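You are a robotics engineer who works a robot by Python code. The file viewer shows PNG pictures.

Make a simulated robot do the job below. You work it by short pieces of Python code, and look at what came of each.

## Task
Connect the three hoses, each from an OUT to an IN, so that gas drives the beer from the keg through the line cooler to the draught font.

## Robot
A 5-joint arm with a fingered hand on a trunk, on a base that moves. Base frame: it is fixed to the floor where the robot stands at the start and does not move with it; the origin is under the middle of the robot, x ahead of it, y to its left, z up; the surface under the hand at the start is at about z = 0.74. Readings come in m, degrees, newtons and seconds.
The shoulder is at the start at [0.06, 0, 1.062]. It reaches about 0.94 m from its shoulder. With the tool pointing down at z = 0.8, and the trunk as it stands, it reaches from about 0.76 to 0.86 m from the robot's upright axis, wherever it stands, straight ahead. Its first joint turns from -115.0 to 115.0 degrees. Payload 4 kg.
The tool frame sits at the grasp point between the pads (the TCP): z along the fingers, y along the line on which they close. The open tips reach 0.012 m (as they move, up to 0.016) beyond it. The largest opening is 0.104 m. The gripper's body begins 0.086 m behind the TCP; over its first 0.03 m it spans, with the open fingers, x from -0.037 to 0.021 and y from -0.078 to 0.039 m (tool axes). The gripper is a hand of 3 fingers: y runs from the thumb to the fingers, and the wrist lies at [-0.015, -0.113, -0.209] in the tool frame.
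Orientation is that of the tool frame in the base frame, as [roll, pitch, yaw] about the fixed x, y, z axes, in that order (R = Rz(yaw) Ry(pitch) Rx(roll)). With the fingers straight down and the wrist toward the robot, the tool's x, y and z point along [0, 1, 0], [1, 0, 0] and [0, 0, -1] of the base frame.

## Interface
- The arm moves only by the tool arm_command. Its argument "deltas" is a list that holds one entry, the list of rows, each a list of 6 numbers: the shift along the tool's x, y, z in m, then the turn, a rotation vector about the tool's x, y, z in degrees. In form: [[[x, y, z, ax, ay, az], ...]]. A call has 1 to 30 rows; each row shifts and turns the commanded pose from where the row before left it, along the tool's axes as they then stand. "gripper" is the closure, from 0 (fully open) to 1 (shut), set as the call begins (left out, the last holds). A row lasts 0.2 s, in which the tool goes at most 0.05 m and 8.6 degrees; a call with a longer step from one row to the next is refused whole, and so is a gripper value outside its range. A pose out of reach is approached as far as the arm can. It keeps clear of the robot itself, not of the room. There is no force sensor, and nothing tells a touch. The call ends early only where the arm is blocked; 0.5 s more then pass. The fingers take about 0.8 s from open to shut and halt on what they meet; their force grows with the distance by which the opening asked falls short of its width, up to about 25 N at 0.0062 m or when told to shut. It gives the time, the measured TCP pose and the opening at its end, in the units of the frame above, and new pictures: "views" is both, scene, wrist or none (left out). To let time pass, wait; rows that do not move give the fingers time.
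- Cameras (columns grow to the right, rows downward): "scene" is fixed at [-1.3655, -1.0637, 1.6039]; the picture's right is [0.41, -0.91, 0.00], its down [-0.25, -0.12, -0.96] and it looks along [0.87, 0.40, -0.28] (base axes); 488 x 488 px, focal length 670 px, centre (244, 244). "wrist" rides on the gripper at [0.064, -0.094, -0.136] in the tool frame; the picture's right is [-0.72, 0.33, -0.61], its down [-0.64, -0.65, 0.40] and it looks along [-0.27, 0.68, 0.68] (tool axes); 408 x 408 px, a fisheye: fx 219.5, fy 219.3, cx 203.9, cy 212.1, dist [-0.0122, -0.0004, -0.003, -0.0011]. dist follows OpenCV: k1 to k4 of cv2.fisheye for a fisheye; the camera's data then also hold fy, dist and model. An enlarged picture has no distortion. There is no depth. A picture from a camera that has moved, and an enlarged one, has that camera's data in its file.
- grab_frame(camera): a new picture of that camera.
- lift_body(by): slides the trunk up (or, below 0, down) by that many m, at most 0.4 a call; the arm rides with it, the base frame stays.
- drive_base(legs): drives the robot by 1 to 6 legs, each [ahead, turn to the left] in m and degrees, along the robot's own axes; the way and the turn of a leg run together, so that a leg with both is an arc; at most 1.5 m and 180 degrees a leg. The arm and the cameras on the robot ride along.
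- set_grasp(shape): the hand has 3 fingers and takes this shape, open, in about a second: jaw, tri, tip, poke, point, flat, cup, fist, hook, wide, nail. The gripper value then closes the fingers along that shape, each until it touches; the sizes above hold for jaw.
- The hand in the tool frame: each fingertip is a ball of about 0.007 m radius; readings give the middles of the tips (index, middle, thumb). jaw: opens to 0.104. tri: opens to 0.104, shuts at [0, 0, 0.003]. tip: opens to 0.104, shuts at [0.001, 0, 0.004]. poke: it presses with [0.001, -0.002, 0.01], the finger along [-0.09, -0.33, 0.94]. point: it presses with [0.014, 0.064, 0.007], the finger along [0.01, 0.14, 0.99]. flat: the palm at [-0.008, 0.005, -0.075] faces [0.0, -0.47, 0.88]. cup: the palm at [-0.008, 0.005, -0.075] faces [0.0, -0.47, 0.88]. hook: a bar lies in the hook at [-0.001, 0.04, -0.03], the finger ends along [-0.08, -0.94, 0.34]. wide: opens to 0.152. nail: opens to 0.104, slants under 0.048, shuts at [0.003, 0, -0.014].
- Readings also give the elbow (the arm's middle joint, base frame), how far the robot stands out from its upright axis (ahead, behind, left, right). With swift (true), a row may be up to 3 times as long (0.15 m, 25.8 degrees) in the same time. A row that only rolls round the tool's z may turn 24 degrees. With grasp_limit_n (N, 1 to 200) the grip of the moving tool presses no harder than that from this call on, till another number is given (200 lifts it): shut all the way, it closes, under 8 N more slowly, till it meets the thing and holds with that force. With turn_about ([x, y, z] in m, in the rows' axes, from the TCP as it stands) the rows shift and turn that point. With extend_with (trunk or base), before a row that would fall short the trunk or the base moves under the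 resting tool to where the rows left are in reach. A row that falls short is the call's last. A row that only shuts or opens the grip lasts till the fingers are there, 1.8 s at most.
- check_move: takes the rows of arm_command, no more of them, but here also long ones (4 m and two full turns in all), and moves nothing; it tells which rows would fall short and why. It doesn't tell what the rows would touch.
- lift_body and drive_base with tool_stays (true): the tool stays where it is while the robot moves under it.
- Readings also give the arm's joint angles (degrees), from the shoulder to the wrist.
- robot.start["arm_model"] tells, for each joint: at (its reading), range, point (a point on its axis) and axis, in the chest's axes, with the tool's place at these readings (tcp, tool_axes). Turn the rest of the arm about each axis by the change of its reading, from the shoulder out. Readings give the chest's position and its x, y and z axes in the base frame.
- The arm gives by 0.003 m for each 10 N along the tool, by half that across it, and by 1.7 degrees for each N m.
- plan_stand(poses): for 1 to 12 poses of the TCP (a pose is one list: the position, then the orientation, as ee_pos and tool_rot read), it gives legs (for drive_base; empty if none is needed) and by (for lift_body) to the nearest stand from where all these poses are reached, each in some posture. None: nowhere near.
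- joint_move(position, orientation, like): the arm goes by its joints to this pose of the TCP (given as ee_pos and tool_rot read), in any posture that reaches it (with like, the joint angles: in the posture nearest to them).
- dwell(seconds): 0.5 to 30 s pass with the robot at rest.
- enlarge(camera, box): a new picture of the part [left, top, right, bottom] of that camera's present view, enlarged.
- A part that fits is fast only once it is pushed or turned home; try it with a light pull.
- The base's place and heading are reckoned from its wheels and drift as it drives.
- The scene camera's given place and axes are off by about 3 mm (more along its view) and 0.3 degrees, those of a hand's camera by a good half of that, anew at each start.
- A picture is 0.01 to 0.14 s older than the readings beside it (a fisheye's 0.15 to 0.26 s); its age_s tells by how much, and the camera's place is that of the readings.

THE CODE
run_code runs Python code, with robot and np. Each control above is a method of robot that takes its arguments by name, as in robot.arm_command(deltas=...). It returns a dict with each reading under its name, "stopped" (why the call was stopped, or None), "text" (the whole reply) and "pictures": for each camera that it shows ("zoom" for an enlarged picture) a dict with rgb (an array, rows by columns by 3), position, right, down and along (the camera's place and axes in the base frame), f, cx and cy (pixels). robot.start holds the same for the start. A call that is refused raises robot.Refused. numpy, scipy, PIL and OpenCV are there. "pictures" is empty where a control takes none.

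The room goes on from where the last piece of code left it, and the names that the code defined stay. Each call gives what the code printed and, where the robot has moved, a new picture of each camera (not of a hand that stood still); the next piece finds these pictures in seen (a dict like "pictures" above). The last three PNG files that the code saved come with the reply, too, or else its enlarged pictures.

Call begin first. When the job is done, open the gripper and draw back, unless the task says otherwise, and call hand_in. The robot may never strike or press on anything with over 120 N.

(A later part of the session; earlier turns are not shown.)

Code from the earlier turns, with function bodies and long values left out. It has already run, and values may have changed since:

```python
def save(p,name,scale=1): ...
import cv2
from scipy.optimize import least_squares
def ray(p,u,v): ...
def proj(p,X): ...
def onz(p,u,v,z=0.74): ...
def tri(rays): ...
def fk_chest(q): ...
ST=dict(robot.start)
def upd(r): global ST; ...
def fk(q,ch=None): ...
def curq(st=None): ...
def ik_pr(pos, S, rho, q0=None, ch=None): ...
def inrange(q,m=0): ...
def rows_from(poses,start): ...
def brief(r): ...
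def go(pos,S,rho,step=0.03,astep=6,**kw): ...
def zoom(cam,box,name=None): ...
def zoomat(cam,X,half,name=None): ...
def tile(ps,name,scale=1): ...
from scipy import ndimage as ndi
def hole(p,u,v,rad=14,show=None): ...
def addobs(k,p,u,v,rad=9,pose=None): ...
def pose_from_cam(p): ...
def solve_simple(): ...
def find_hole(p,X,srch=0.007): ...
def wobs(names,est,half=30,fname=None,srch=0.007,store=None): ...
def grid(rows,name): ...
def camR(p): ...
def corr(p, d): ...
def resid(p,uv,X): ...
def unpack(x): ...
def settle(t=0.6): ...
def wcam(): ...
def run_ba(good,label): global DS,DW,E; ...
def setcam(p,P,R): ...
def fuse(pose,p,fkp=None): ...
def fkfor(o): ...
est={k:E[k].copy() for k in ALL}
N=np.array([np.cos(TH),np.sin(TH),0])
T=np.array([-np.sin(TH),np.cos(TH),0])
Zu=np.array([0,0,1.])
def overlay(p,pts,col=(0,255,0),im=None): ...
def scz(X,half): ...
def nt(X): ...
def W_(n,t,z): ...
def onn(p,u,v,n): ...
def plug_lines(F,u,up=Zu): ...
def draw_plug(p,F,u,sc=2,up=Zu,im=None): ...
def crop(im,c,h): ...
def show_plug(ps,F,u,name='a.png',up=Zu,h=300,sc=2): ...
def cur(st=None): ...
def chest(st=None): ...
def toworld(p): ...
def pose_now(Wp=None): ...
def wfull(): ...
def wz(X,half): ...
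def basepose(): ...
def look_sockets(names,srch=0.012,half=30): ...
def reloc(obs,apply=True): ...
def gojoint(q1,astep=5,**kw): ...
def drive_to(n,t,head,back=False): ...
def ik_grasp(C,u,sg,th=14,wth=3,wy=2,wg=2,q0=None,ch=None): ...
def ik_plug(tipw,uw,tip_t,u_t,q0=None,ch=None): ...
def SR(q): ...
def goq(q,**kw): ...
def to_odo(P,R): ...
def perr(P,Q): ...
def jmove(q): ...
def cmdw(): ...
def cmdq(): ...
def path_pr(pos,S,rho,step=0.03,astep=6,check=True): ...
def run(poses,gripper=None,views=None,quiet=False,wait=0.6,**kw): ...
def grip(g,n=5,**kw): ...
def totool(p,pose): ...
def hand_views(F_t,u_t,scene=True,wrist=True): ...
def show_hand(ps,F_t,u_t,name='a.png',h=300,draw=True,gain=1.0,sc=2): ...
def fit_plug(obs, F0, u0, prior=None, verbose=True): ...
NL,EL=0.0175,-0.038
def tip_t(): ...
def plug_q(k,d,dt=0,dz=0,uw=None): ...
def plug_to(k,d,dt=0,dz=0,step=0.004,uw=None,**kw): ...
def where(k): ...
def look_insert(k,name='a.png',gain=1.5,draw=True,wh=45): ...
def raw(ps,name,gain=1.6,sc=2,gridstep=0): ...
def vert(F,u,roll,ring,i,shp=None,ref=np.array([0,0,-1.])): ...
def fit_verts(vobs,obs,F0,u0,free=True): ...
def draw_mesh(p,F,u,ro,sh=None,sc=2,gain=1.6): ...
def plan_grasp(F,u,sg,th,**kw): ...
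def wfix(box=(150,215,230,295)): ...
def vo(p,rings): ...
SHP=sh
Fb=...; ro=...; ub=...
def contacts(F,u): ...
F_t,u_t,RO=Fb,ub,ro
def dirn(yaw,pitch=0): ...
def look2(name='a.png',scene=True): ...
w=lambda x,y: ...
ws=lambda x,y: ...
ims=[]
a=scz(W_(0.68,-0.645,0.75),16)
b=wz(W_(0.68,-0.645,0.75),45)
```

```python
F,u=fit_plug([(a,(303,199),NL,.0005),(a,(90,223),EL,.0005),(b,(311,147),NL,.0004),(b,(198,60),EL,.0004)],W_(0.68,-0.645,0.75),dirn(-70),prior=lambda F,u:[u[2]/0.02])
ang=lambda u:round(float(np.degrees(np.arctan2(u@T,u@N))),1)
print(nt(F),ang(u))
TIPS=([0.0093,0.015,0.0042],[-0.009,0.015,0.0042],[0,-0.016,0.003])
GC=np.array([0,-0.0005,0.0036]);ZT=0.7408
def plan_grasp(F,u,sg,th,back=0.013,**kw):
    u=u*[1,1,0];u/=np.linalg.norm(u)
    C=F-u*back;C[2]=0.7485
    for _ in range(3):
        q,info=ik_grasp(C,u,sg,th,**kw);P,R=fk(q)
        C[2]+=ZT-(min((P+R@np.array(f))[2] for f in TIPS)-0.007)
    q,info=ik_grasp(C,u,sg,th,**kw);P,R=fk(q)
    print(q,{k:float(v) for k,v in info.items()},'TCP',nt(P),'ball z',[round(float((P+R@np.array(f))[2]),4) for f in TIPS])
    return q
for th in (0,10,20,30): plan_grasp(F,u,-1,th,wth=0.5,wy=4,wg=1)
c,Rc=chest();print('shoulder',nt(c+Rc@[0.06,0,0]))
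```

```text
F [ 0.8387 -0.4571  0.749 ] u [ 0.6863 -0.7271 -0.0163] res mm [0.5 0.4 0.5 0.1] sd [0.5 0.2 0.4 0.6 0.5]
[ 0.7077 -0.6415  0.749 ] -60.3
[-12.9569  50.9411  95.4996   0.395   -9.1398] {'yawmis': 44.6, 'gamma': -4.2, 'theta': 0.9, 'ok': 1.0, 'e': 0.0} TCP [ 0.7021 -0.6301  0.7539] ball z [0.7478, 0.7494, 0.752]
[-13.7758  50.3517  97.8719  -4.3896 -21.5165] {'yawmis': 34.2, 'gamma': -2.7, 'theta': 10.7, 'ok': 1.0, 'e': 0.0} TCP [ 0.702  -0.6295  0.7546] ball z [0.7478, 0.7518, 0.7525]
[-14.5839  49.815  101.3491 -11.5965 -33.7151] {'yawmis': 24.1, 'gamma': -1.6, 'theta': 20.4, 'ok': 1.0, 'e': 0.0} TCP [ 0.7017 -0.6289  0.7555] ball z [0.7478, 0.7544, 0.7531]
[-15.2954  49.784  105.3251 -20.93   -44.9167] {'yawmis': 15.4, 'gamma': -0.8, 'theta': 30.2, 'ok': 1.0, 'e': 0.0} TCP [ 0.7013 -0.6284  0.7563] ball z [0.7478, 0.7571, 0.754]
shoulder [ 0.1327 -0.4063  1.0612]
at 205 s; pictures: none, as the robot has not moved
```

```python
qg=plan_grasp(F,u,-1,22,wth=0.5,wy=4,wg=1);Pg,Rg=fk(qg)
qh,_=ik_pr(Pg+[0,0,0.04],*SR(qg));goq(qh,quiet=True,wait=0);jmove(qh)
go(Pg,*SR(qg),step=0.006)
grip(0.88,n=5)
b1=wfix()
go(Pg+[0,0,0.006],*SR(qg),step=0.003)
b2=wfix()
go(W_(0.53,-0.55,0.762),143,5,step=0.015,astep=4)
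print(ST['fingertips'])
b3=wfix();raw([b1,b2,b3],'a.png',sc=1)
```

```text
[-14.7359  49.7527 102.1275 -13.3065 -36.0542] {'yawmis': 22.2, 'gamma': -1.4, 'theta': 22.4, 'ok': 1.0, 'e': 0.0} TCP [ 0.7017 -0.6288  0.7557] ball z [0.7478, 0.7549, 0.7533]
t 207.2 pos [0.8131, -0.4654, 0.7959] rot [-178.6, 23.1, 110.8] open 0.0407 q [-14.6  44.4 103.7  -9.6 -36.4] chest [0.1543, -0.3484, 1.0612] base [0.1558, -0.3484, -22.9] 
  err [ 0.0615 -0.8255 -0.6002] [-0.221   0.0216  0.1817]
t 210.3 ntz [ 0.7024 -0.6287  0.7568] open 0.0414 q [-14.6  49.8 102.1 -13.5 -36.3] cz 1.0612 err ntz mm [ 0.4 -0.8  0.7] deg [-0.25 -0.12  0.07]
open 0.017 [[0.0087, 0.0116, 0.0036], [-0.0094, 0.0143, 0.0029], [0.0002, -0.0156, 0.0023]] 
t 214.1 ntz [ 0.701  -0.6284  0.7624] open 0.0143 q [-14.5  48.8 102.6 -13.  -36.5] cz 1.0612 err ntz mm [-1.1 -0.7  0.1] deg [-0.29  0.02  0.12]
t 217.8 ntz [ 0.5287 -0.5492  0.7627] open 0.0077 q [-12.7  34.9 137.8 -29.7   5. ] cz 1.0612 err ntz mm [-1.1 -0.7  1. ] deg [ 0.03  0.13 -0.25]
[[0.0078, 0.0092, 0.004], [-0.0086, 0.0101, 0.0044], [0.0002, -0.0145, 0.0029]]
at 218 s; pictures: scene, wrist, a.png
```

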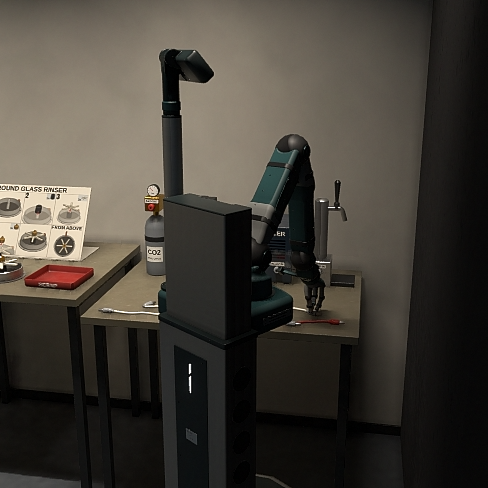

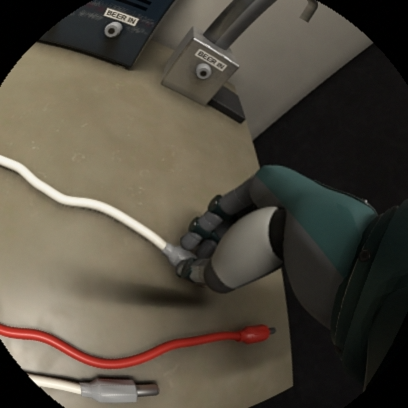

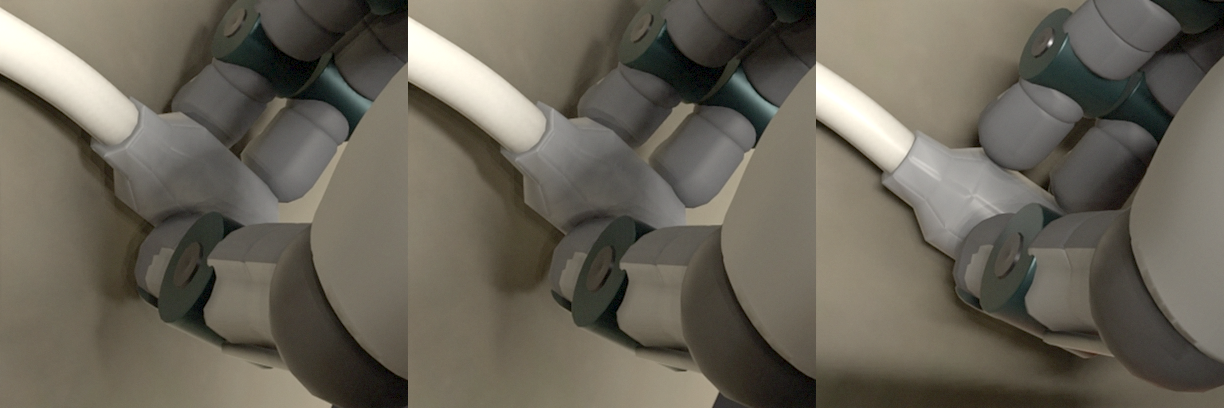

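```python
grip(0.6,n=3)
go(W_(0.535,-0.545,0.80),143,0,step=0.01)
X=W_(0.53,-0.55,0.75)
a=scz(X,16);b=wz(X,45);raw([a,b],'a.png',sc=1)
```

```text
open 0.0388 [[0.0093, 0.0264, 0.0036], [-0.0095, 0.0275, 0.0033], [0.0, -0.029, 0.0032]] 
t 221.7 ntz [ 0.5345 -0.5443  0.7994] open 0.0389 q [-14.1  27.9 138.5 -23.5  -0.1] cz 1.0612 err ntz mm [-0.1  0.1 -1.3] deg [-0.11 -0.01 -0.08]
at 222 s; pictures: scene, wrist, a.png
```

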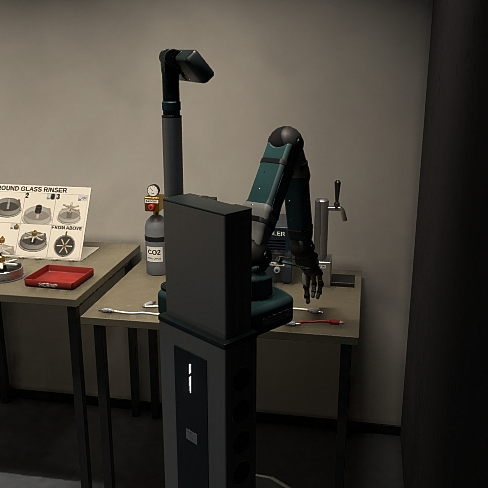

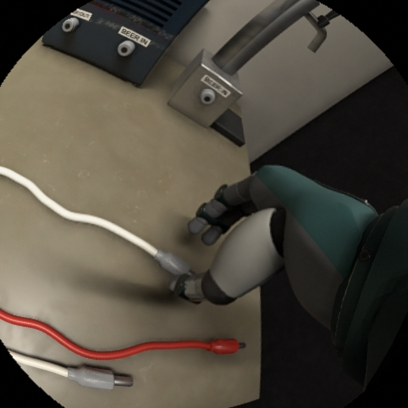

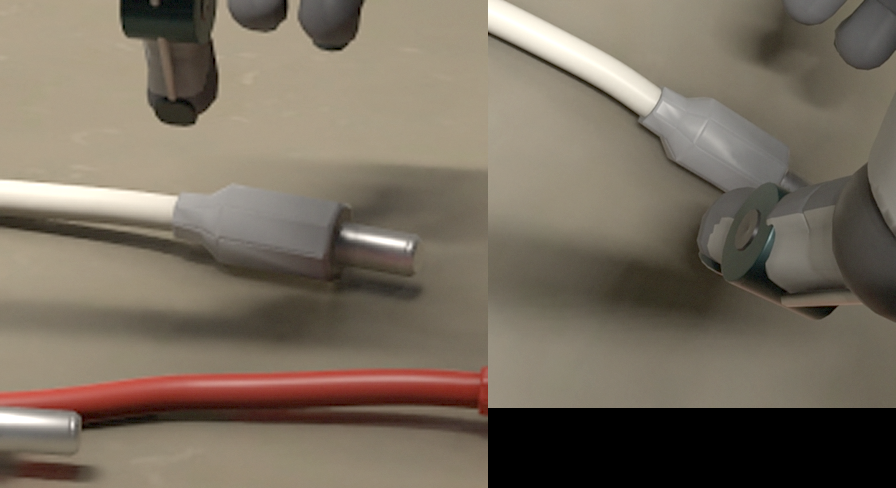

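```python
F,u=fit_plug([(a,(413,254),NL,.0005),(a,(178,216),EL,.0005),(b,(165,106),EL,.0004),(b,(304,184),None,.0006)],X,dirn(-105),prior=lambda F,u:[u[2]/0.02])
print(nt(F),ang(u))
def ik_grasp(C,u,sg,th=14,wth=3,wy=2,wg=2,q0=None,ch=None,gam=0):
    u=u/np.linalg.norm(u)
    def f(q):
        P,R=fk(q,ch);ut=R.T@u
        return np.concatenate([(P+R@GC-C)/0.0001,[np.degrees(np.arcsin(ut[1]))/wy,(np.degrees(np.arcsin(R[2,1]))-gam)/wg,(np.degrees(np.arctan2(ut[2],sg*ut[0]))-th)/wth]])
    if q0 is None: q0,_=ik_pr(C,143,0,ch=ch)
    s=least_squares(f,q0);q=s.x;P,R=fk(q,ch);ut=R.T@u
    return q,dict(yawmis=round(np.degrees(np.arcsin(ut[1])),1),gamma=round(np.degrees(np.arcsin(R[2,1])),1),theta=round(np.degrees(np.arctan2(ut[2],sg*ut[0])),1),ok=inrange(q,1),e=round(np.linalg.norm(s.fun[:3])*0.1,2))
qg=plan_grasp(F,u,-1,0,wth=0.5,wy=4,wg=0.5,gam=2);Pg,Rg=fk(qg)
qh,_=ik_pr(Pg+[0,0,0.03],*SR(qg));jmove(qh)
go(Pg,*SR(qg),step=0.005)
grip(0.89,n=5);print(perr(*cmdw()))
F_t=np.array([-0.013,0,0.003]);u_t=np.array([-1.,0,0])
def both():
    PO=pose_now();P,R=PO;return [totool(scz(P+R@(F_t-0.011*u_t),12),PO),wfix()]
def strip(vs,name='a.png'):
    def nm(p):
        x=p['rgb'].astype(float);return np.clip(255*np.clip(x/np.percentile(x,99.5),0,1)**(1/1.6),0,255).astype(np.uint8)
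    grid([[crop(nm(v[0]),(244,244),204)[60:-60] for v in vs],[nm(v[1])[40:-80] for v in vs]],name)
v1=both()
go(Pg+[0,0,0.02],*SR(qg),step=0.005);print(ST['fingertips'])
v2=both();settle(2);v3=both();print(ST['fingertips']);strip([v1,v2,v3])
```

```text
F [ 0.6547 -0.4271  0.7494] u [-0.0008 -1.      0.0052] res mm [0.5 0.4 0.1 0.3] sd [0.6 0.3 0.5 1.1 0.7]
[ 0.5359 -0.569   0.7494] -103.6
[-13.0027  38.0619 135.9696 -33.0039   0.1605] {'yawmis': 8.8, 'gamma': 2.0, 'theta': 0.2, 'ok': 1.0, 'e': 0.0} TCP [ 0.5394 -0.5566  0.7515] ball z [0.7478, 0.7478, 0.7479]
t 222.5 pos [0.6385, -0.4293, 0.7817] rot [178.1, -0.1, 80.0] open 0.0389 q [-12.9  32.3 137.5 -28.8   0.2] chest [0.1543, -0.3483, 1.0613] base [0.1558, -0.3484, -22.9] 
  err [-0.4415 -0.509  -1.311 ] [-0.0084  0.0794 -0.1659]
t 225.6 ntz [ 0.54   -0.5578  0.7527] open 0.0413 q [-12.8  37.9 135.7 -32.4   0.1] cz 1.0612 err ntz mm [ 0.7 -1.5  0.8] deg [ 0.03  0.2  -0.18]
open 0.014 [[0.0093, 0.011, 0.0037], [-0.0086, 0.014, 0.0043], [-0.0001, -0.0173, 0.0032]] 
(array([ 1.064 , -0.7151,  0.8628]), array([-0.003 ,  0.055 , -0.2238]))
t 230.2 ntz [ 0.5381 -0.5556  0.7715] open 0.0141 q [-12.9  34.3 137.2 -30.4   0.1] cz 1.0612 err ntz mm [-1.4  0.8 -0.9] deg [-0.02  0.04 -0.11]
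[[0.0093, 0.011, 0.0037], [-0.0089, 0.013, 0.0039], [-0.0003, -0.0169, 0.0032]]
[[0.0083, 0.0119, 0.0041], [-0.0082, 0.0127, 0.0033], [0.0, -0.0167, 0.0025]]
at 232 s; pictures: scene, wrist, a.png
```

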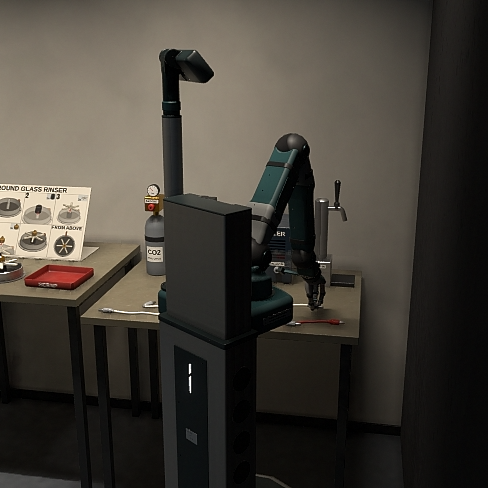

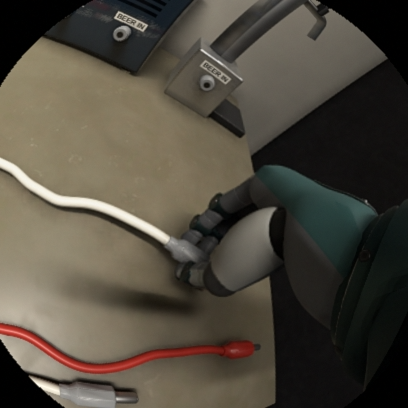

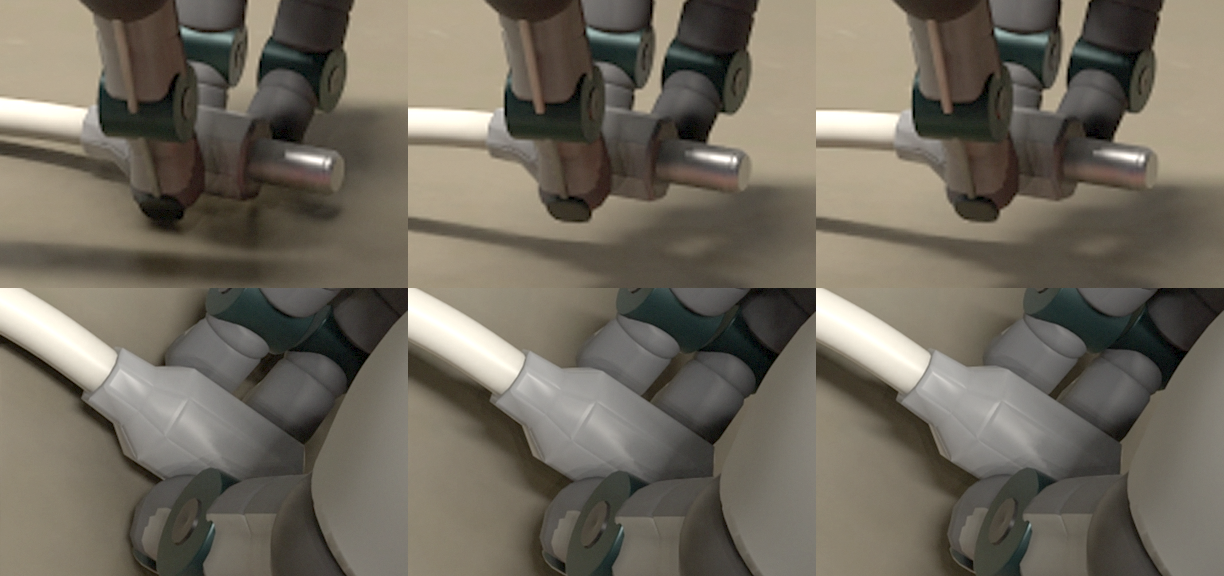

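```python
F_t=np.array([-0.013,-0.001,0.001]);u_t=np.array([-1.,0.06,-0.03]);u_t/=np.linalg.norm(u_t)
q=plug_q('font',-0.05);print(q)
go(W_(0.60,-0.555,0.80),160,-30,wait=0,quiet=True)
go(W_(0.68,-0.56,0.80),178,-75,wait=0.5)
v1=both();print(ST['fingertips'])
goq(q,wait=0.5);v2=both();print(ST['fingertips'])
strip([v3,v1,v2])
```

```text
[-25.4689  55.2399  72.8019  51.2469 -96.0509]
t 238.2 ntz [ 0.6801 -0.5608  0.7995] open 0.0127 q [-22.5  52.1  79.   46.7 -75.1] cz 1.0612 err ntz mm [ 0.3 -0.6 -0.7] deg [-0.06 -0.21 -0.01]
[[0.0082, 0.0115, 0.0039], [-0.0097, 0.0115, 0.0039], [0.0002, -0.0156, 0.0031]]
t 240.7 ntz [ 0.7122 -0.5469  0.7998] open 0.011 q [-25.2  55.4  72.6  51.3 -96.3] cz 1.0612 err ntz mm [ 0.2 -2.7 -0.3] deg [-0.06 -0.03  0.02]
[[0.0088, 0.0125, 0.0052], [-0.0078, 0.0117, 0.0034], [0.0001, -0.0159, 0.0028]]
at 241 s; pictures: scene, wrist, a.png
```

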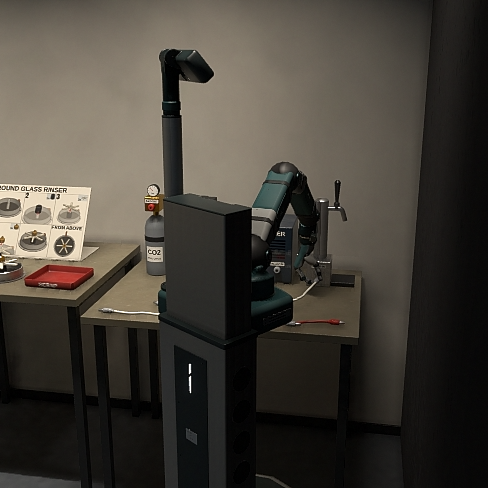

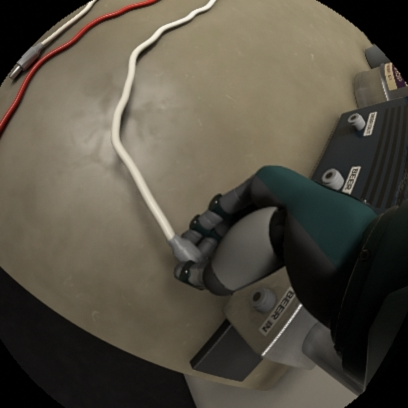

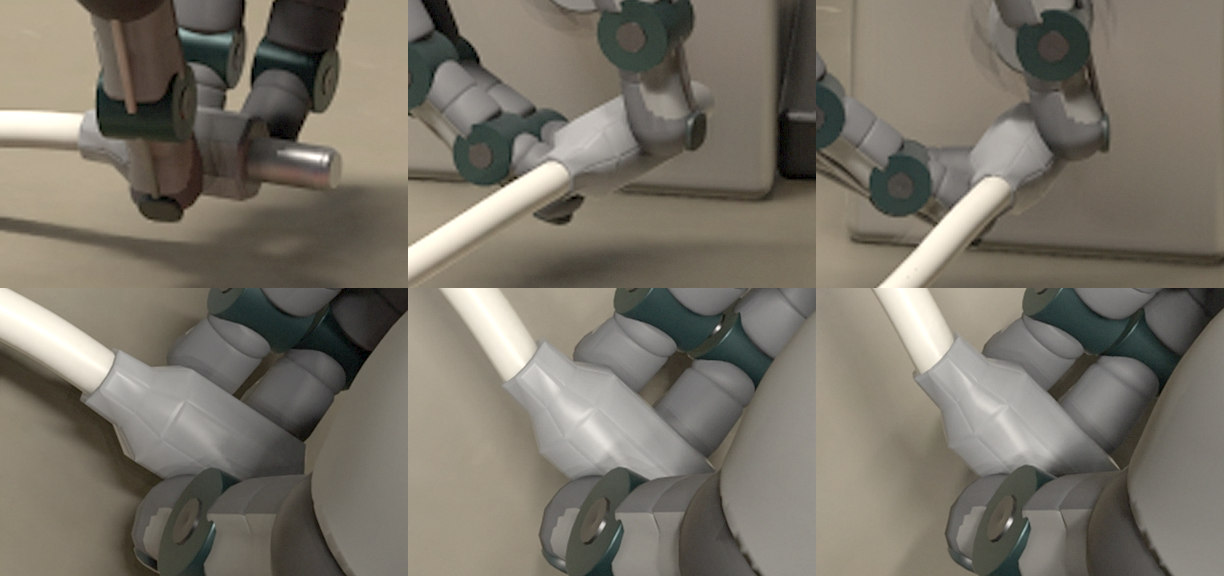

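```python
BOX=(160,222,210,272)
def look2(name='a.png',scene=True,draw=True):
    PO=pose_now();P,R=PO
    b=wfix(BOX);a=totool(scz(P+R@(F_t-0.015*u_t),10),PO) if scene else None
    off=np.zeros(3) if draw else np.array([1.,1,0])
    ims=[draw_mesh(b,F_t+off,u_t,RO)]+([crop(draw_mesh(a,F_t+off,u_t,RO),(488,488),408)[:,150:-150]] if scene else [])
    tile(ims,name);return a,b
a,b=look2(draw=False)
```

```text
at 243 s; pictures: a.png
```

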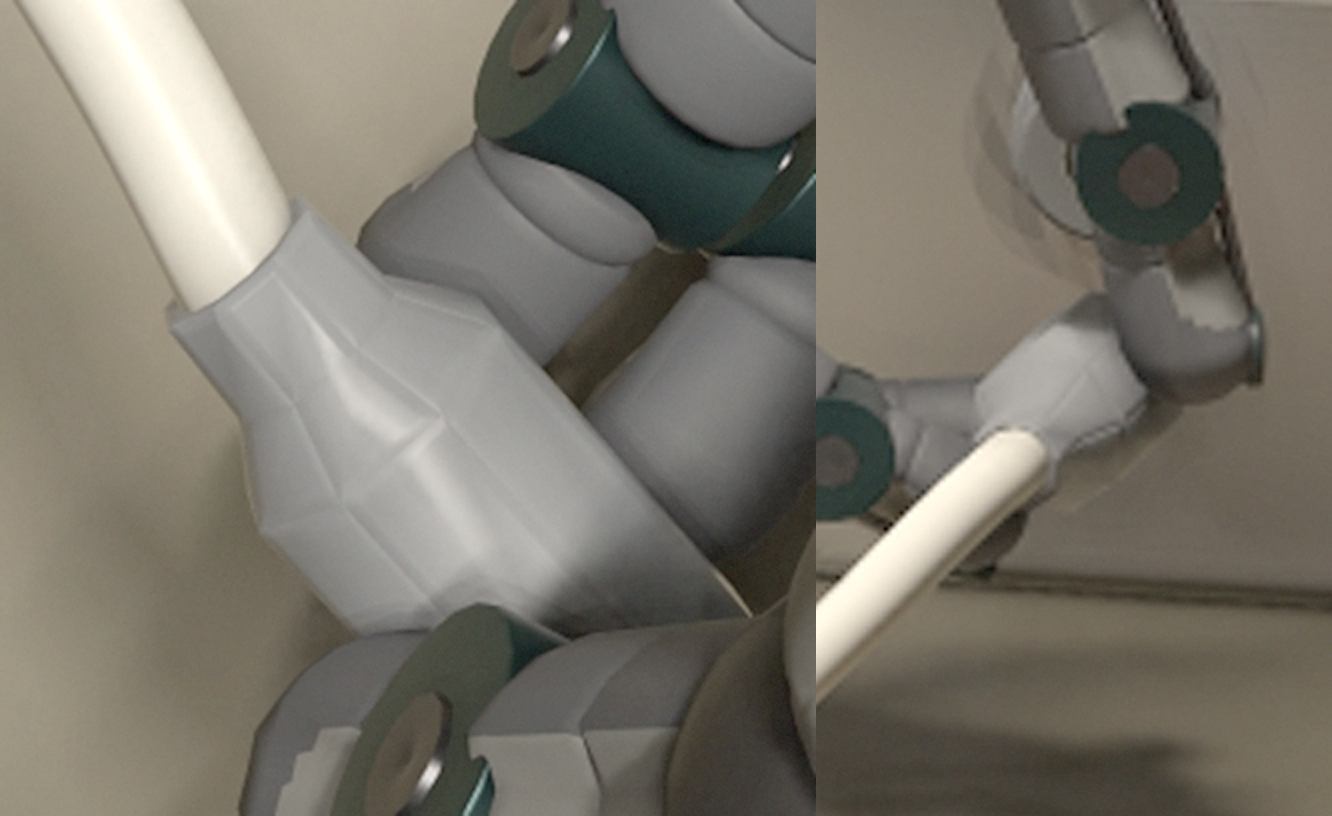

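```python
def fit_verts(vobs,obs,F0,u0,ro0=None):
    e1=np.cross(u0,[0.1,0.2,1]);e1/=np.linalg.norm(e1);e2=np.cross(u0,e1)
    def up(x):
        u=u0+x[3]*e1+x[4]*e2;return F0+x[:3],u/np.linalg.norm(u),x[5]
    V=[(ray(p,*uv),ring,i) for p,uv,ring,i in vobs];O=[(ray(p,*uv),s,sg) for p,uv,s,sg in obs]
    def rr(od,X):
        v=X-od[0];return v-od[1]*(v@od[1])
    def f(x,sgn):
        F,u,ro=up(x);r=[]
        for od,ring,i in V: r+=list(rr(od,vert(F,u,ro,ring,sgn*i))/0.0002)
        for od,s,sg in O: r+=list(rr(od,F+s*u)/sg)
        return np.array(r+list(x[:3]/0.005)+list(x[3:5]/0.5))
    c=[(np.sum(f(np.array([0,0,0,0,0,r0]),sgn)**2),r0,sgn) for sgn in (1,-1) for r0 in np.arange(0,6.28,0.4)];c.sort()
    best=min([(least_squares(f,[0,0,0,0,0,r0],args=(sgn,),x_scale=[.001]*3+[.05]*3,max_nfev=30),sgn) for _,r0,sgn in c[:3]],key=lambda t:t[0].cost)
    s=best[0];F,u,ro=up(s.x)
    print('cost',round(s.cost,1),'F',F,'u',u,'roll',round(np.degrees(ro)%45,1),'tip',F+NL*u,'sd',np.round(np.sqrt(np.diag(np.linalg.inv(s.jac.T@s.jac)))[:5]*[1e3,1e3,1e3,57,57],1))
    return F,u,ro
F_t,u_t,RO=fit_verts(vo(b,[[(170,328),(217,315),(272,272),(303,208)],[(238,415),(295,403),(357,352),(388,283)],[(262,532),(342,508),(443,420),(495,325)]]),[(a,ws(1012,468),EL,0.0008),(a,ws(1058,430),-0.026,0.0008)],F_t,u_t)
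contacts(F_t,u_t);where('font')
o,ims=look_sockets(['font'],srch=0.005)
for x in o: print(x['k'],nt(resid(x['p'],x['uv'],est[x['k']]))*1000)
plug_to('font',-0.008,uw=dirn(-2),step=0.008,wait=0.5)
a,b=look2()
```

```text
cost 17.5 F [-0.0129 -0.0025  0.0059] u [-0.9862 -0.0273  0.1635] roll 23.0 tip [-0.0301 -0.003   0.0087] sd [0.3 0.7 0.8 0.9 1.4]
index s -21.9 radial 14.7 [ 0.1 14.4  2.9]
middle s -5.8 radial 14.2 [-0.6 14.1 -1.5]
thumb s -12.9 radial 13.7 [  0.2 -13.7  -0.9]
  tip-socket ntz mm [-50.6 -10.1  -5.1] dir yaw,pitch [-10.7  -5.8]
font [0.4058 2.2778 0.1759]
t 248.2 ntz [ 0.7539 -0.544   0.8001] open 0.012 q [ -26.3   57.3   68.9   47.3 -104. ] cz 1.0612 err ntz mm [ 0.4 -2.2 -1.5] deg [-0.02  0.09 -0.02]
  tip-socket ntz mm [-7.6 -2.2 -1.5] dir yaw,pitch [-2.  -0.1]
at 248 s; pictures: scene, wrist, a.png
```

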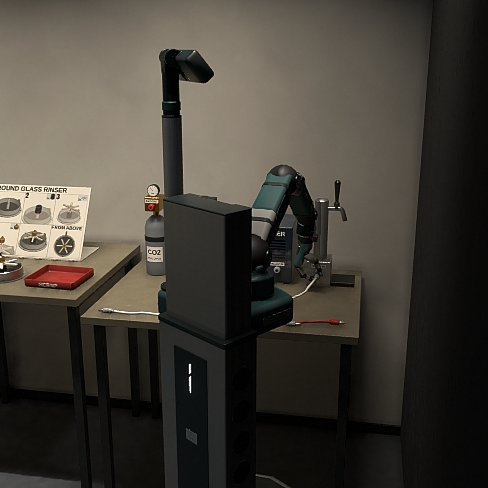

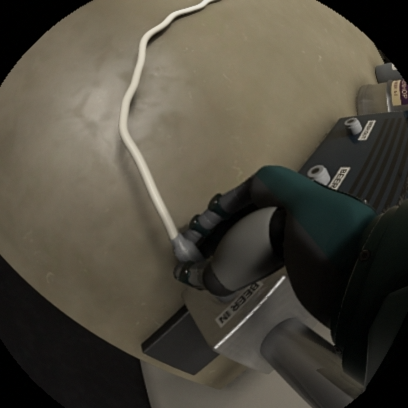

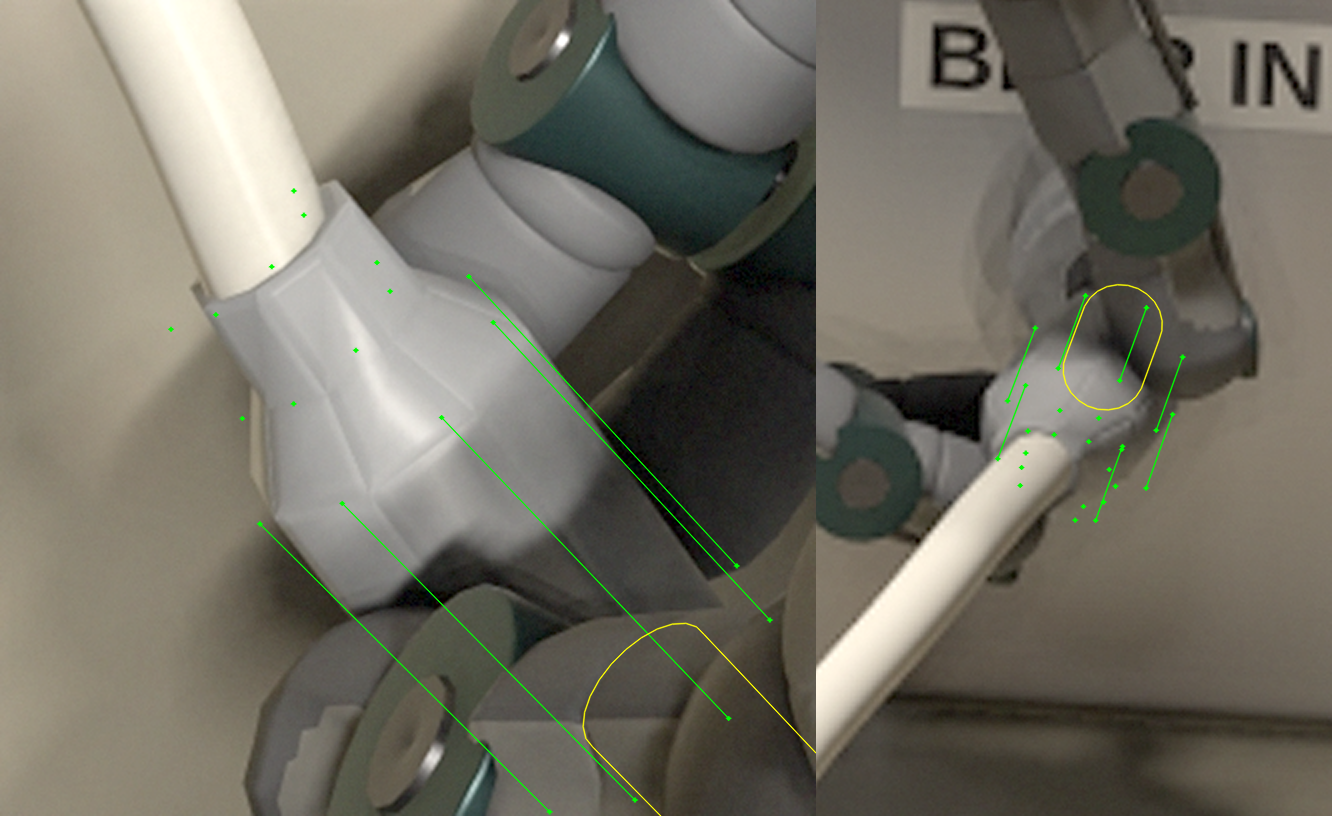

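```python
plug_to('font',-0.04,uw=dirn(-12,-4),step=0.015,wait=0,quiet=True)
plug_to('font',-0.04,dt=-0.10,dz=-0.01,uw=dirn(-42,-4),step=0.015,wait=0.5)
v1=both();Wa=wfull()
plug_to('font',-0.045,dt=0,uw=dirn(-5,-2),step=0.015,wait=0.5)
v2=both();Wb=wfull()
strip([v1,v2],'b.png');tile([Wa,Wb],'c.png')
a,b=look2()
```

```text
tip-socket ntz mm [-38.4  -0.   -0. ] dir yaw,pitch [-11.9  -4.1]
t 255.4 ntz [ 0.732  -0.6221  0.7935] open 0.0109 q [-17.9  64.9  54.7  57.8 -72.3] cz 1.0612 err ntz mm [-1.  -0.3 -0.4] deg [0.01 0.21 0.12]
  tip-socket ntz mm [ -41.  -100.2  -10.5] dir yaw,pitch [-41.8  -4.2]
t 259.5 ntz [ 0.7179 -0.5403  0.8007] open 0.011 q [ -26.    52.9   77.3   45.5 -101.1] cz 1.0612 err ntz mm [ 0.6 -0.4 -1.1] deg [ 0.02  0.19 -0.21]
  tip-socket ntz mm [-44.4  -0.5  -1.2] dir yaw,pitch [-5.2 -2.2]
at 261 s; pictures: scene, wrist, b.png, c.png, a.png
```

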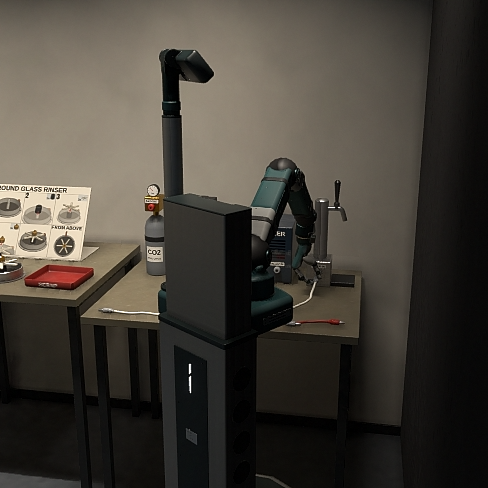

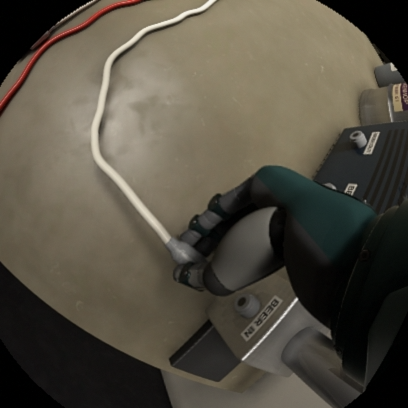

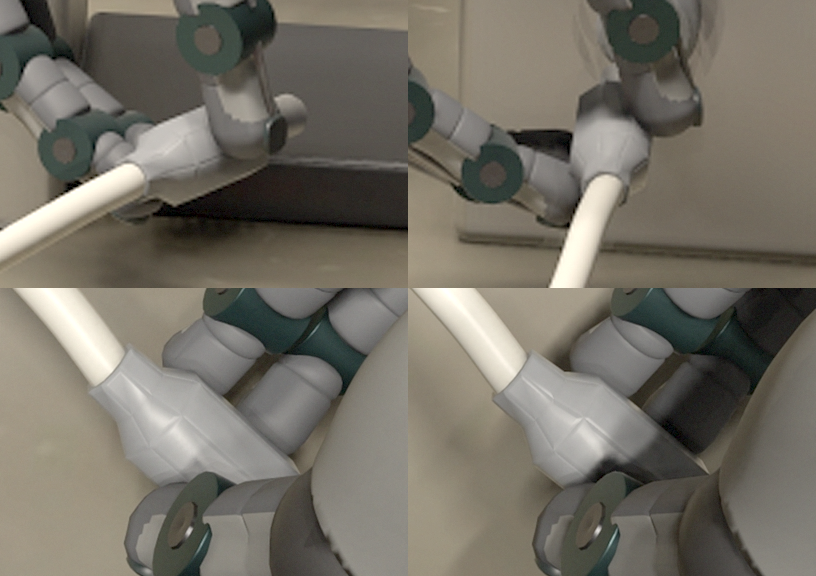

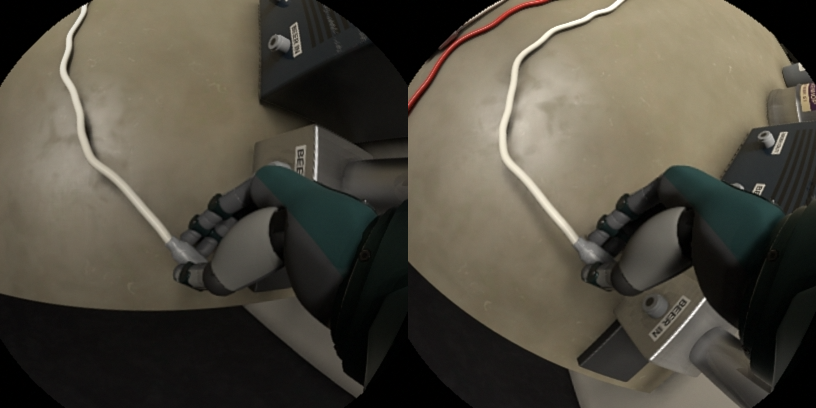

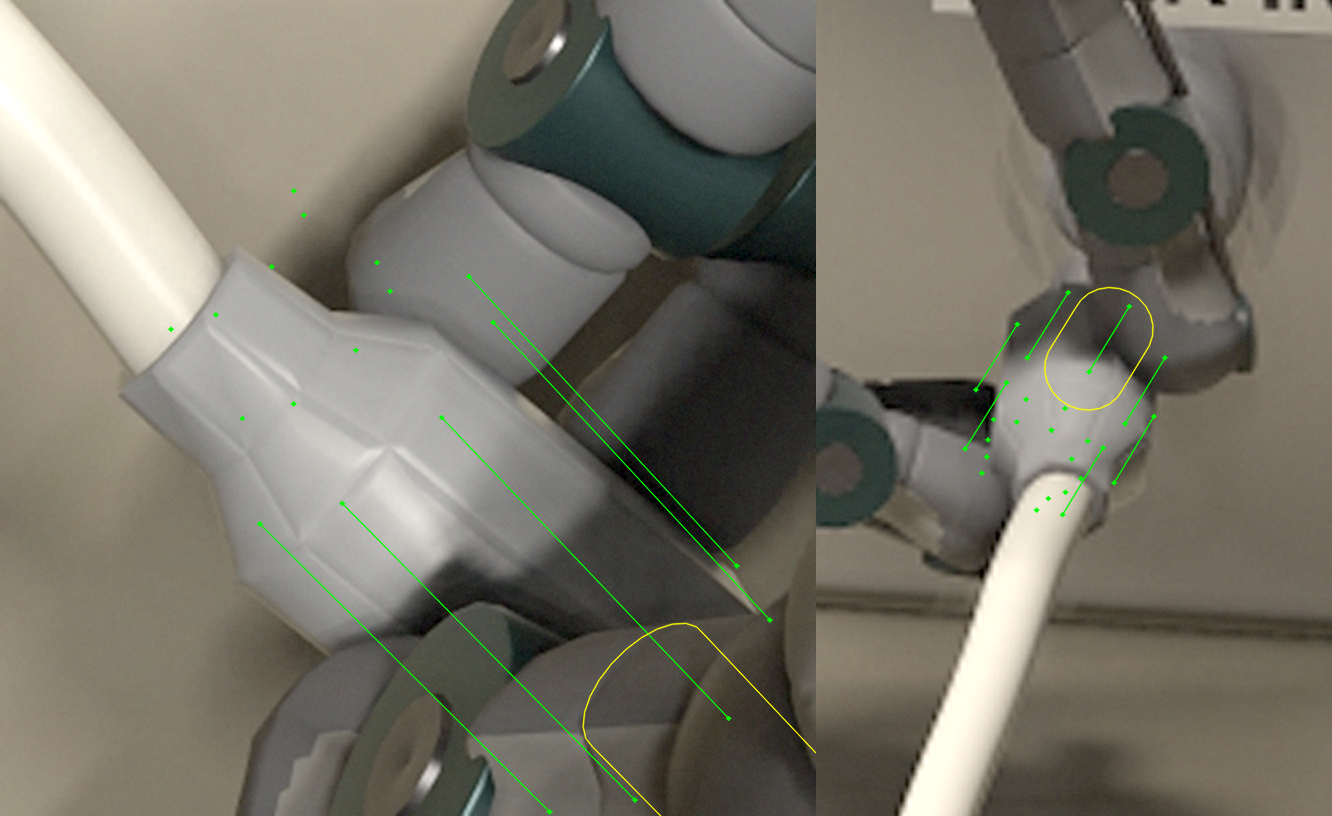

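```python
from scipy.optimize import minimize
def frames(u,ro,ref=np.array([0,0,-1.])):
    e1=np.cross(ref,u);e1/=np.linalg.norm(e1,axis=1,keepdims=True);e2=np.cross(u,e1)
    c,s=np.cos(ro)[:,None],np.sin(ro)[:,None]
    return c*e1+s*e2,-s*e1+c*e2
def build_edges():
    V=lambda r,i:np.array([SHP['s'][r],SHP['r'][r]*np.cos(i*np.pi/4),SHP['r'][r]*np.sin(i*np.pi/4)])
    def fn(r,i):
        n=np.cross(V(r,i+1)-V(r,i),V(r+1,i)-V(r,i));n/=np.linalg.norm(n);return n if n[1:]@(V(r,i)+V(r,i+1))[1:]>0 else -n
    P=[];D=[];N1=[];N2=[];K=[]
    for i in range(8):
        for r,m in ((0,4),(1,4),(2,12)):
            A,B=V(r,i),V(r+1,i)
            for t in (np.arange(m)+.5)/m: P.append(A+(B-A)*t);D.append(B-A);N1.append(fn(r,i));N2.append(fn(r,i-1));K.append(0)
        for r in (0,2,3):
            A,B=V(r,i),V(r,i+1)
            for t in (.17,.5,.83):
                P.append(A+(B-A)*t);D.append(B-A);N1.append(fn(min(r,2),i));N2.append(np.array([-1.,0,0]) if r==0 else fn(1,i) if r==2 else np.array([1.,0,0]));K.append(1 if r==0 else 2 if r==3 else 0)
    return [np.array(x) for x in (P,D,N1,N2,K)]
EP,ED,EN1,EN2,EK=build_edges()
class Tracker:
    def __init__(s,p,mask=None,nipple=False):
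        s.p=p;s.nip=nipple;L=np.log(p['rgb'].astype(float)+12);s.G={}
        for sg in (3.0,1.2):
            gx=ndi.gaussian_filter(L,(sg,sg,0),order=(0,1,0))*sg;gy=ndi.gaussian_filter(L,(sg,sg,0),order=(1,0,0))*sg
            f=lambda g:np.stack([g.mean(2),2.5*(g[...,2]-g[...,0])],-1)
            s.G[sg]=(f(gx),f(gy))
        s.mask=np.ones(L.shape[:2]) if mask is None else mask
    def score(s,F,u,ro,sg):
        p=s.p;e1,e2=frames(u,ro);B=np.stack([u,e1,e2],1);cl=np.einsum('hij,hj->hi',B,p['position']-F)
        v=cl[:,None]-EP;f1=(v*EN1).sum(-1)>0;f2=(v*EN2).sum(-1)>0
        wt=np.where(f1^f2,1.0,np.where(f1&f2,0.5,0));wt=np.where(EK>0,np.where(f1,1.0,np.where(f2&(EK==2),0.5,0)),wt)
        Pl=np.broadcast_to(EP,(len(F),)+EP.shape);Dl=np.broadcast_to(ED,Pl.shape)
        if s.nip:
            ph=np.arctan2(cl[:,2],cl[:,1]);ex=[];dd=[]
            for sgn in (1,-1):
                for x in np.linspace(0.003,0.016,10): ex.append(np.stack([np.full(len(F),x),0.0047*np.cos(ph+sgn*1.54),0.0047*np.sin(ph+sgn*1.54)],1));dd.append(np.tile([1.,0,0],(len(F),1)))
            front=np.where(cl[:,0]>NL,np.pi,0)
            for t in np.linspace(-1.1,1.1,9):
                aa=ph+t+front;ex.append(np.stack([np.full(len(F),NL),0.0044*np.cos(aa),0.0044*np.sin(aa)],1));dd.append(np.stack([0*aa,-np.sin(aa),np.cos(aa)],1))
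            Pl=np.concatenate([Pl,np.stack(ex,1)],1);Dl=np.concatenate([Dl,np.stack(dd,1)],1);wt=np.concatenate([wt,np.ones((len(F),len(ex)))],1)
        M=B@camR(p);X=Pl@M+((F-p['position'])@camR(p))[:,None];Dc=Dl@M
        x=X[...,:2]/X[...,2:];d=Dc[...,:2]-x*Dc[...,2:];d/=np.linalg.norm(d,axis=-1,keepdims=True)+1e-12
        uu=x[...,0]*p['f']+p['cx']-0.5;vv=x[...,1]*p['f']+p['cy']-0.5;gx,gy=s.G[sg]
        sm=lambda im:ndi.map_coordinates(im,[vv,uu],order=1,mode='constant')
        g=0
        for c in (0,1):
            ax,ay=sm(gx[...,c]),sm(gy[...,c]);g=g+np.maximum((-d[...,1]*ax+d[...,0]*ay)**2-(d[...,0]*ax+d[...,1]*ay)**2,0)
        g=np.sqrt(g);return (wt*sm(s.mask)*g/(g+0.025)).sum(1)
def track(ps,F0,u0,sdp=(0.0015,0.001,0.002),sda=(4,10),seed=0,piv=-0.013,prior_w=1.0):
    rng=np.random.default_rng(seed);e1=np.cross([0,0,-1.],u0);e1/=np.linalg.norm(e1);e2=np.cross(u0,e1);C0=F0+piv*u0
    sd=np.array(list(sdp)+list(np.radians(sda))+[0.25])
    def up(X):
        u=u0+X[:,3:4]*e1+X[:,4:5]*e2;u/=np.linalg.norm(u,axis=1,keepdims=True);return C0+X[:,:3]-piv*u,u,X[:,5]
    def sc(X,sg): return sum(t.score(*up(X),sg) for t in ps)-prior_w*0.5*((X[:,:5]/sd[:5])**2).sum(1)
    X=rng.normal(size=(3000,6))*sd;X[:,5]=rng.uniform(0,np.pi/4,3000)
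    for it,(sg,k,sig) in enumerate([(3.,60,.3),(3.,40,.2),(3.,30,.12),(3.,20,.08),(1.2,15,.06),(1.2,10,.04),(1.2,6,.025),(1.2,3,.015),(1.2,1,0)]):
        s=sc(X,sg);B=X[np.argsort(-s)[:k]];X=np.vstack([B,B[rng.integers(k,size=700)]+rng.normal(size=(700,6))*sd*sig])
    F,u,ro=[z[0] for z in up(B)]
    print('track score',round(s.max(),1),'F',F,'u',u,'roll',round(np.degrees(ro)%45,1),'tip',F+NL*u);return F,u,ro
Fm,um,rm=fit_verts(vo(b,[[(122,396),(155,375),(207,322),(238,250)],[(210,478),(247,453),(297,392),(335,330)],[(238,578),(300,547),(392,447),(440,350)]]),[(a,ws(1058,505),EL,0.0008),(a,ws(1072,432),-0.026,0.0008)],F_t,u_t)
mk=np.ones((408,408));mk[300:]=0
import time;t0=time.time()
for seed in (0,1): Ft,ut,rt=track([Tracker(b,mk)],F_t,u_t,seed=seed)
print(time.time()-t0)
tile([draw_mesh(b,Fm,um,rm,sc=1),draw_mesh(b,Ft,ut,rt,sc=1),draw_mesh(a,Fm,um,rm,sc=1),draw_mesh(a,Ft,ut,rt,sc=1)],'a.png')
```

```text
cost 17.7 F [-0.0138 -0.0041  0.0034] u [-0.9994 -0.0167 -0.0307] roll 23.6 tip [-0.0313 -0.0044  0.0028] sd [0.2 0.7 0.9 0.9 1.4]
track score 47.9 F [-0.0141 -0.0033  0.0055] u [-0.9996 -0.0226 -0.0142] roll 18.0 tip [-0.0316 -0.0037  0.0052]
track score 47.7 F [-0.014  -0.0034  0.0053] u [-0.9999 -0.016  -0.006 ] roll 18.3 tip [-0.0315 -0.0037  0.0052]
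3.3267736434936523
at 261 s; pictures: a.png
```

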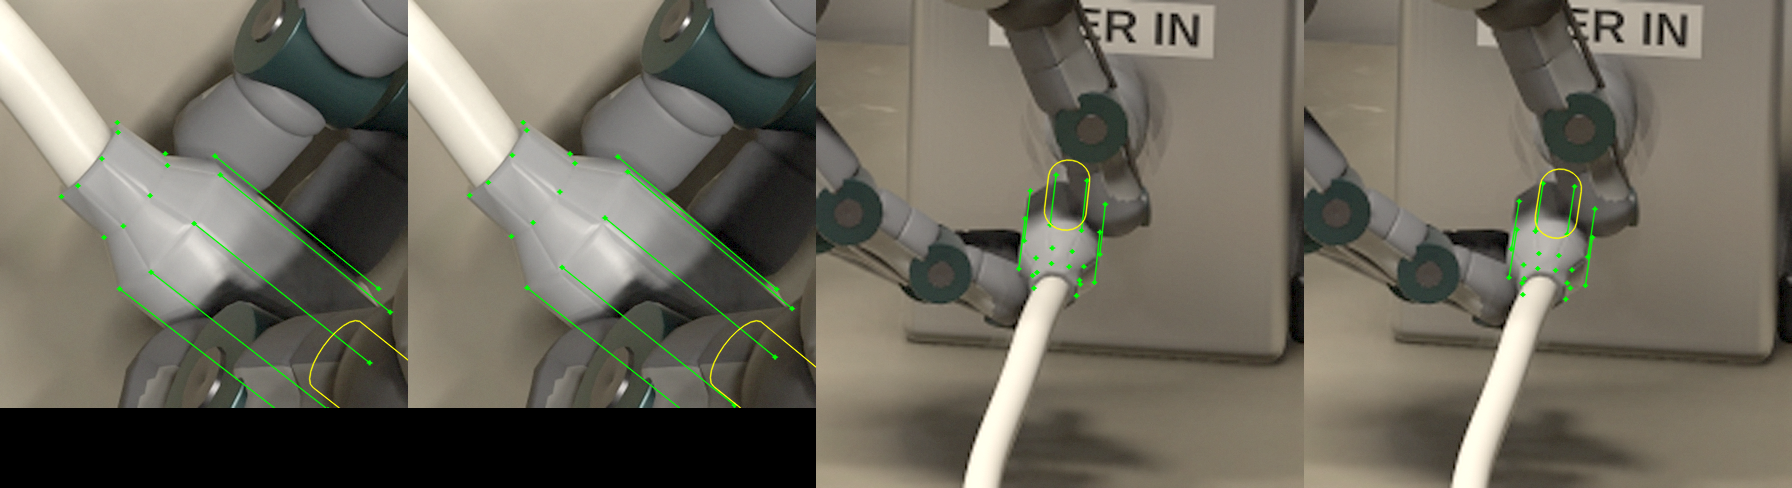

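```python
def capsule_mask(p,segs):
    m=np.ones(p['rgb'].shape[:2],np.uint8)
    for A,B,r in segs:
        a_,b_=proj(p,A),proj(p,B);rp=r*p['f']/((np.array(A)-p['position'])@p['along'])
        cv2.line(m,tuple(int(x) for x in a_),tuple(int(x) for x in b_),0,int(2*rp))
    return m.astype(float)
def thumb_segs():
    t=np.array(ST['fingertips'][2]);j=t+[0,-0.0085,-0.017];k=j+[0,-0.005,-0.025]
    return [(t,j,0.009),(j,k,0.0105)]
def measure(name='a.png',scene=True,nip=False,box=None,**kw):
    global F_t,u_t,RO
    PO=pose_now();P,R=PO;b=wfix(box or BOX);ps=[Tracker(b,capsule_mask(b,thumb_segs()),nip)];a=None
    if scene: a=totool(scz(P+R@(F_t-0.012*u_t),8),PO);ps.append(Tracker(a,capsule_mask(a,thumb_segs()),True))
    F_t,u_t,RO=track(ps,F_t,u_t,**kw)
    if name: tile([draw_mesh(p,F_t,u_t,RO,sc=1) for p in (b,a) if p]+([np.clip(255*(a['rgb']/np.percentile(a['rgb'],99.5))**(1/1.6),0,255).astype(np.uint8)] if a else []),name)
    return a,b
o,ims=look_sockets(['font','coolout','kegout'],srch=0.005);reloc(o)
F_t,u_t=Fm,um
a,b=measure(sda=(3,5));where('font');contacts(F_t,u_t)
```

```text
reloc dx,dy mm [ 0.1729 -0.0574] deg 0.1340444475076096 res [('font', 0.2), ('coolout', 0.3)]
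base [  0.084  -0.372 -35.153]
track score 116.1 F [-0.0148 -0.0042  0.006 ] u [-0.998  -0.0574 -0.028 ] roll 16.2 tip [-0.0322 -0.0052  0.0055]
  tip-socket ntz mm [-42.1   1.2   2.8] dir yaw,pitch [0.3 7.6]
index s -24.4 radial 14.4 [-0.8 14.2 -2.1]
middle s -7.5 radial 15.9 [-0.9 15.8 -2. ]
thumb s -13.8 radial 15.2 [  0.9 -15.1  -2.1]
at 266 s; pictures: a.png
```

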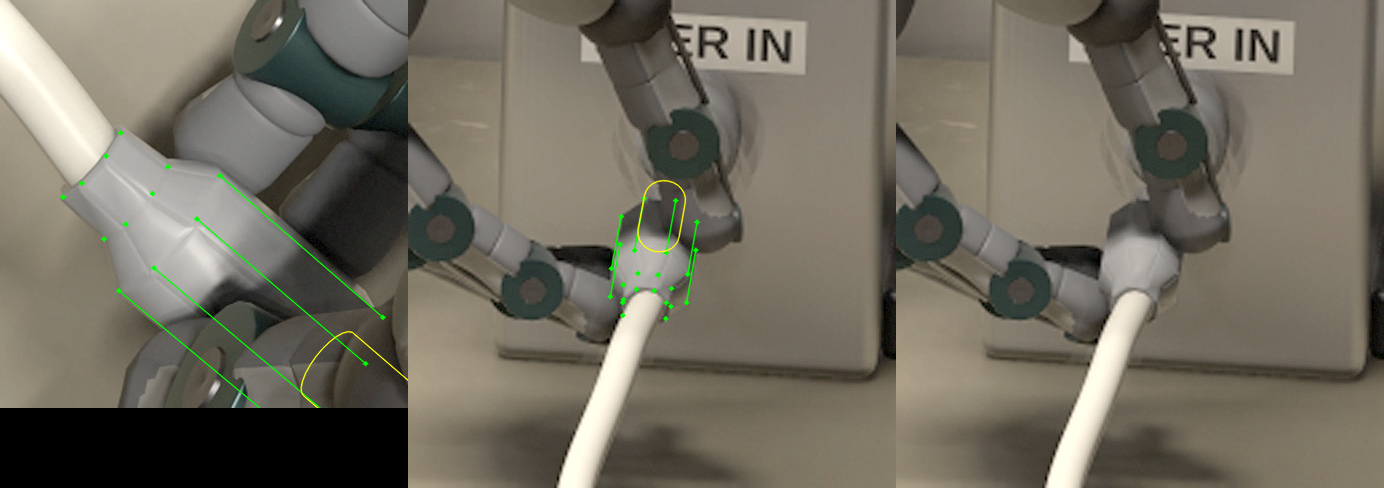

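```python
plug_to('font',-0.006,uw=dirn(0,3),step=0.008,wait=0.5)
a,b=measure(sda=(3,6));where('font')
```

```text
t 269.9 ntz [ 0.7547 -0.5405  0.8019] open 0.011 q [ -26.3   62.7   57.8   59.6 -100.5] cz 1.0612 err ntz mm [ 0.  -1.1  0.1] deg [-0.04 -0.12  0.02]
  tip-socket ntz mm [-6.  -1.1  0.1] dir yaw,pitch [0.  3.1]
track score 104.8 F [-0.0143 -0.0025  0.0113] u [-0.9842 -0.0301  0.1745] roll 16.2 tip [-0.0315 -0.0031  0.0143]
  tip-socket ntz mm [-6.6 -4.7 -8.2] dir yaw,pitch [-5.7 -7.1]
at 273 s; pictures: scene, wrist, a.png
```

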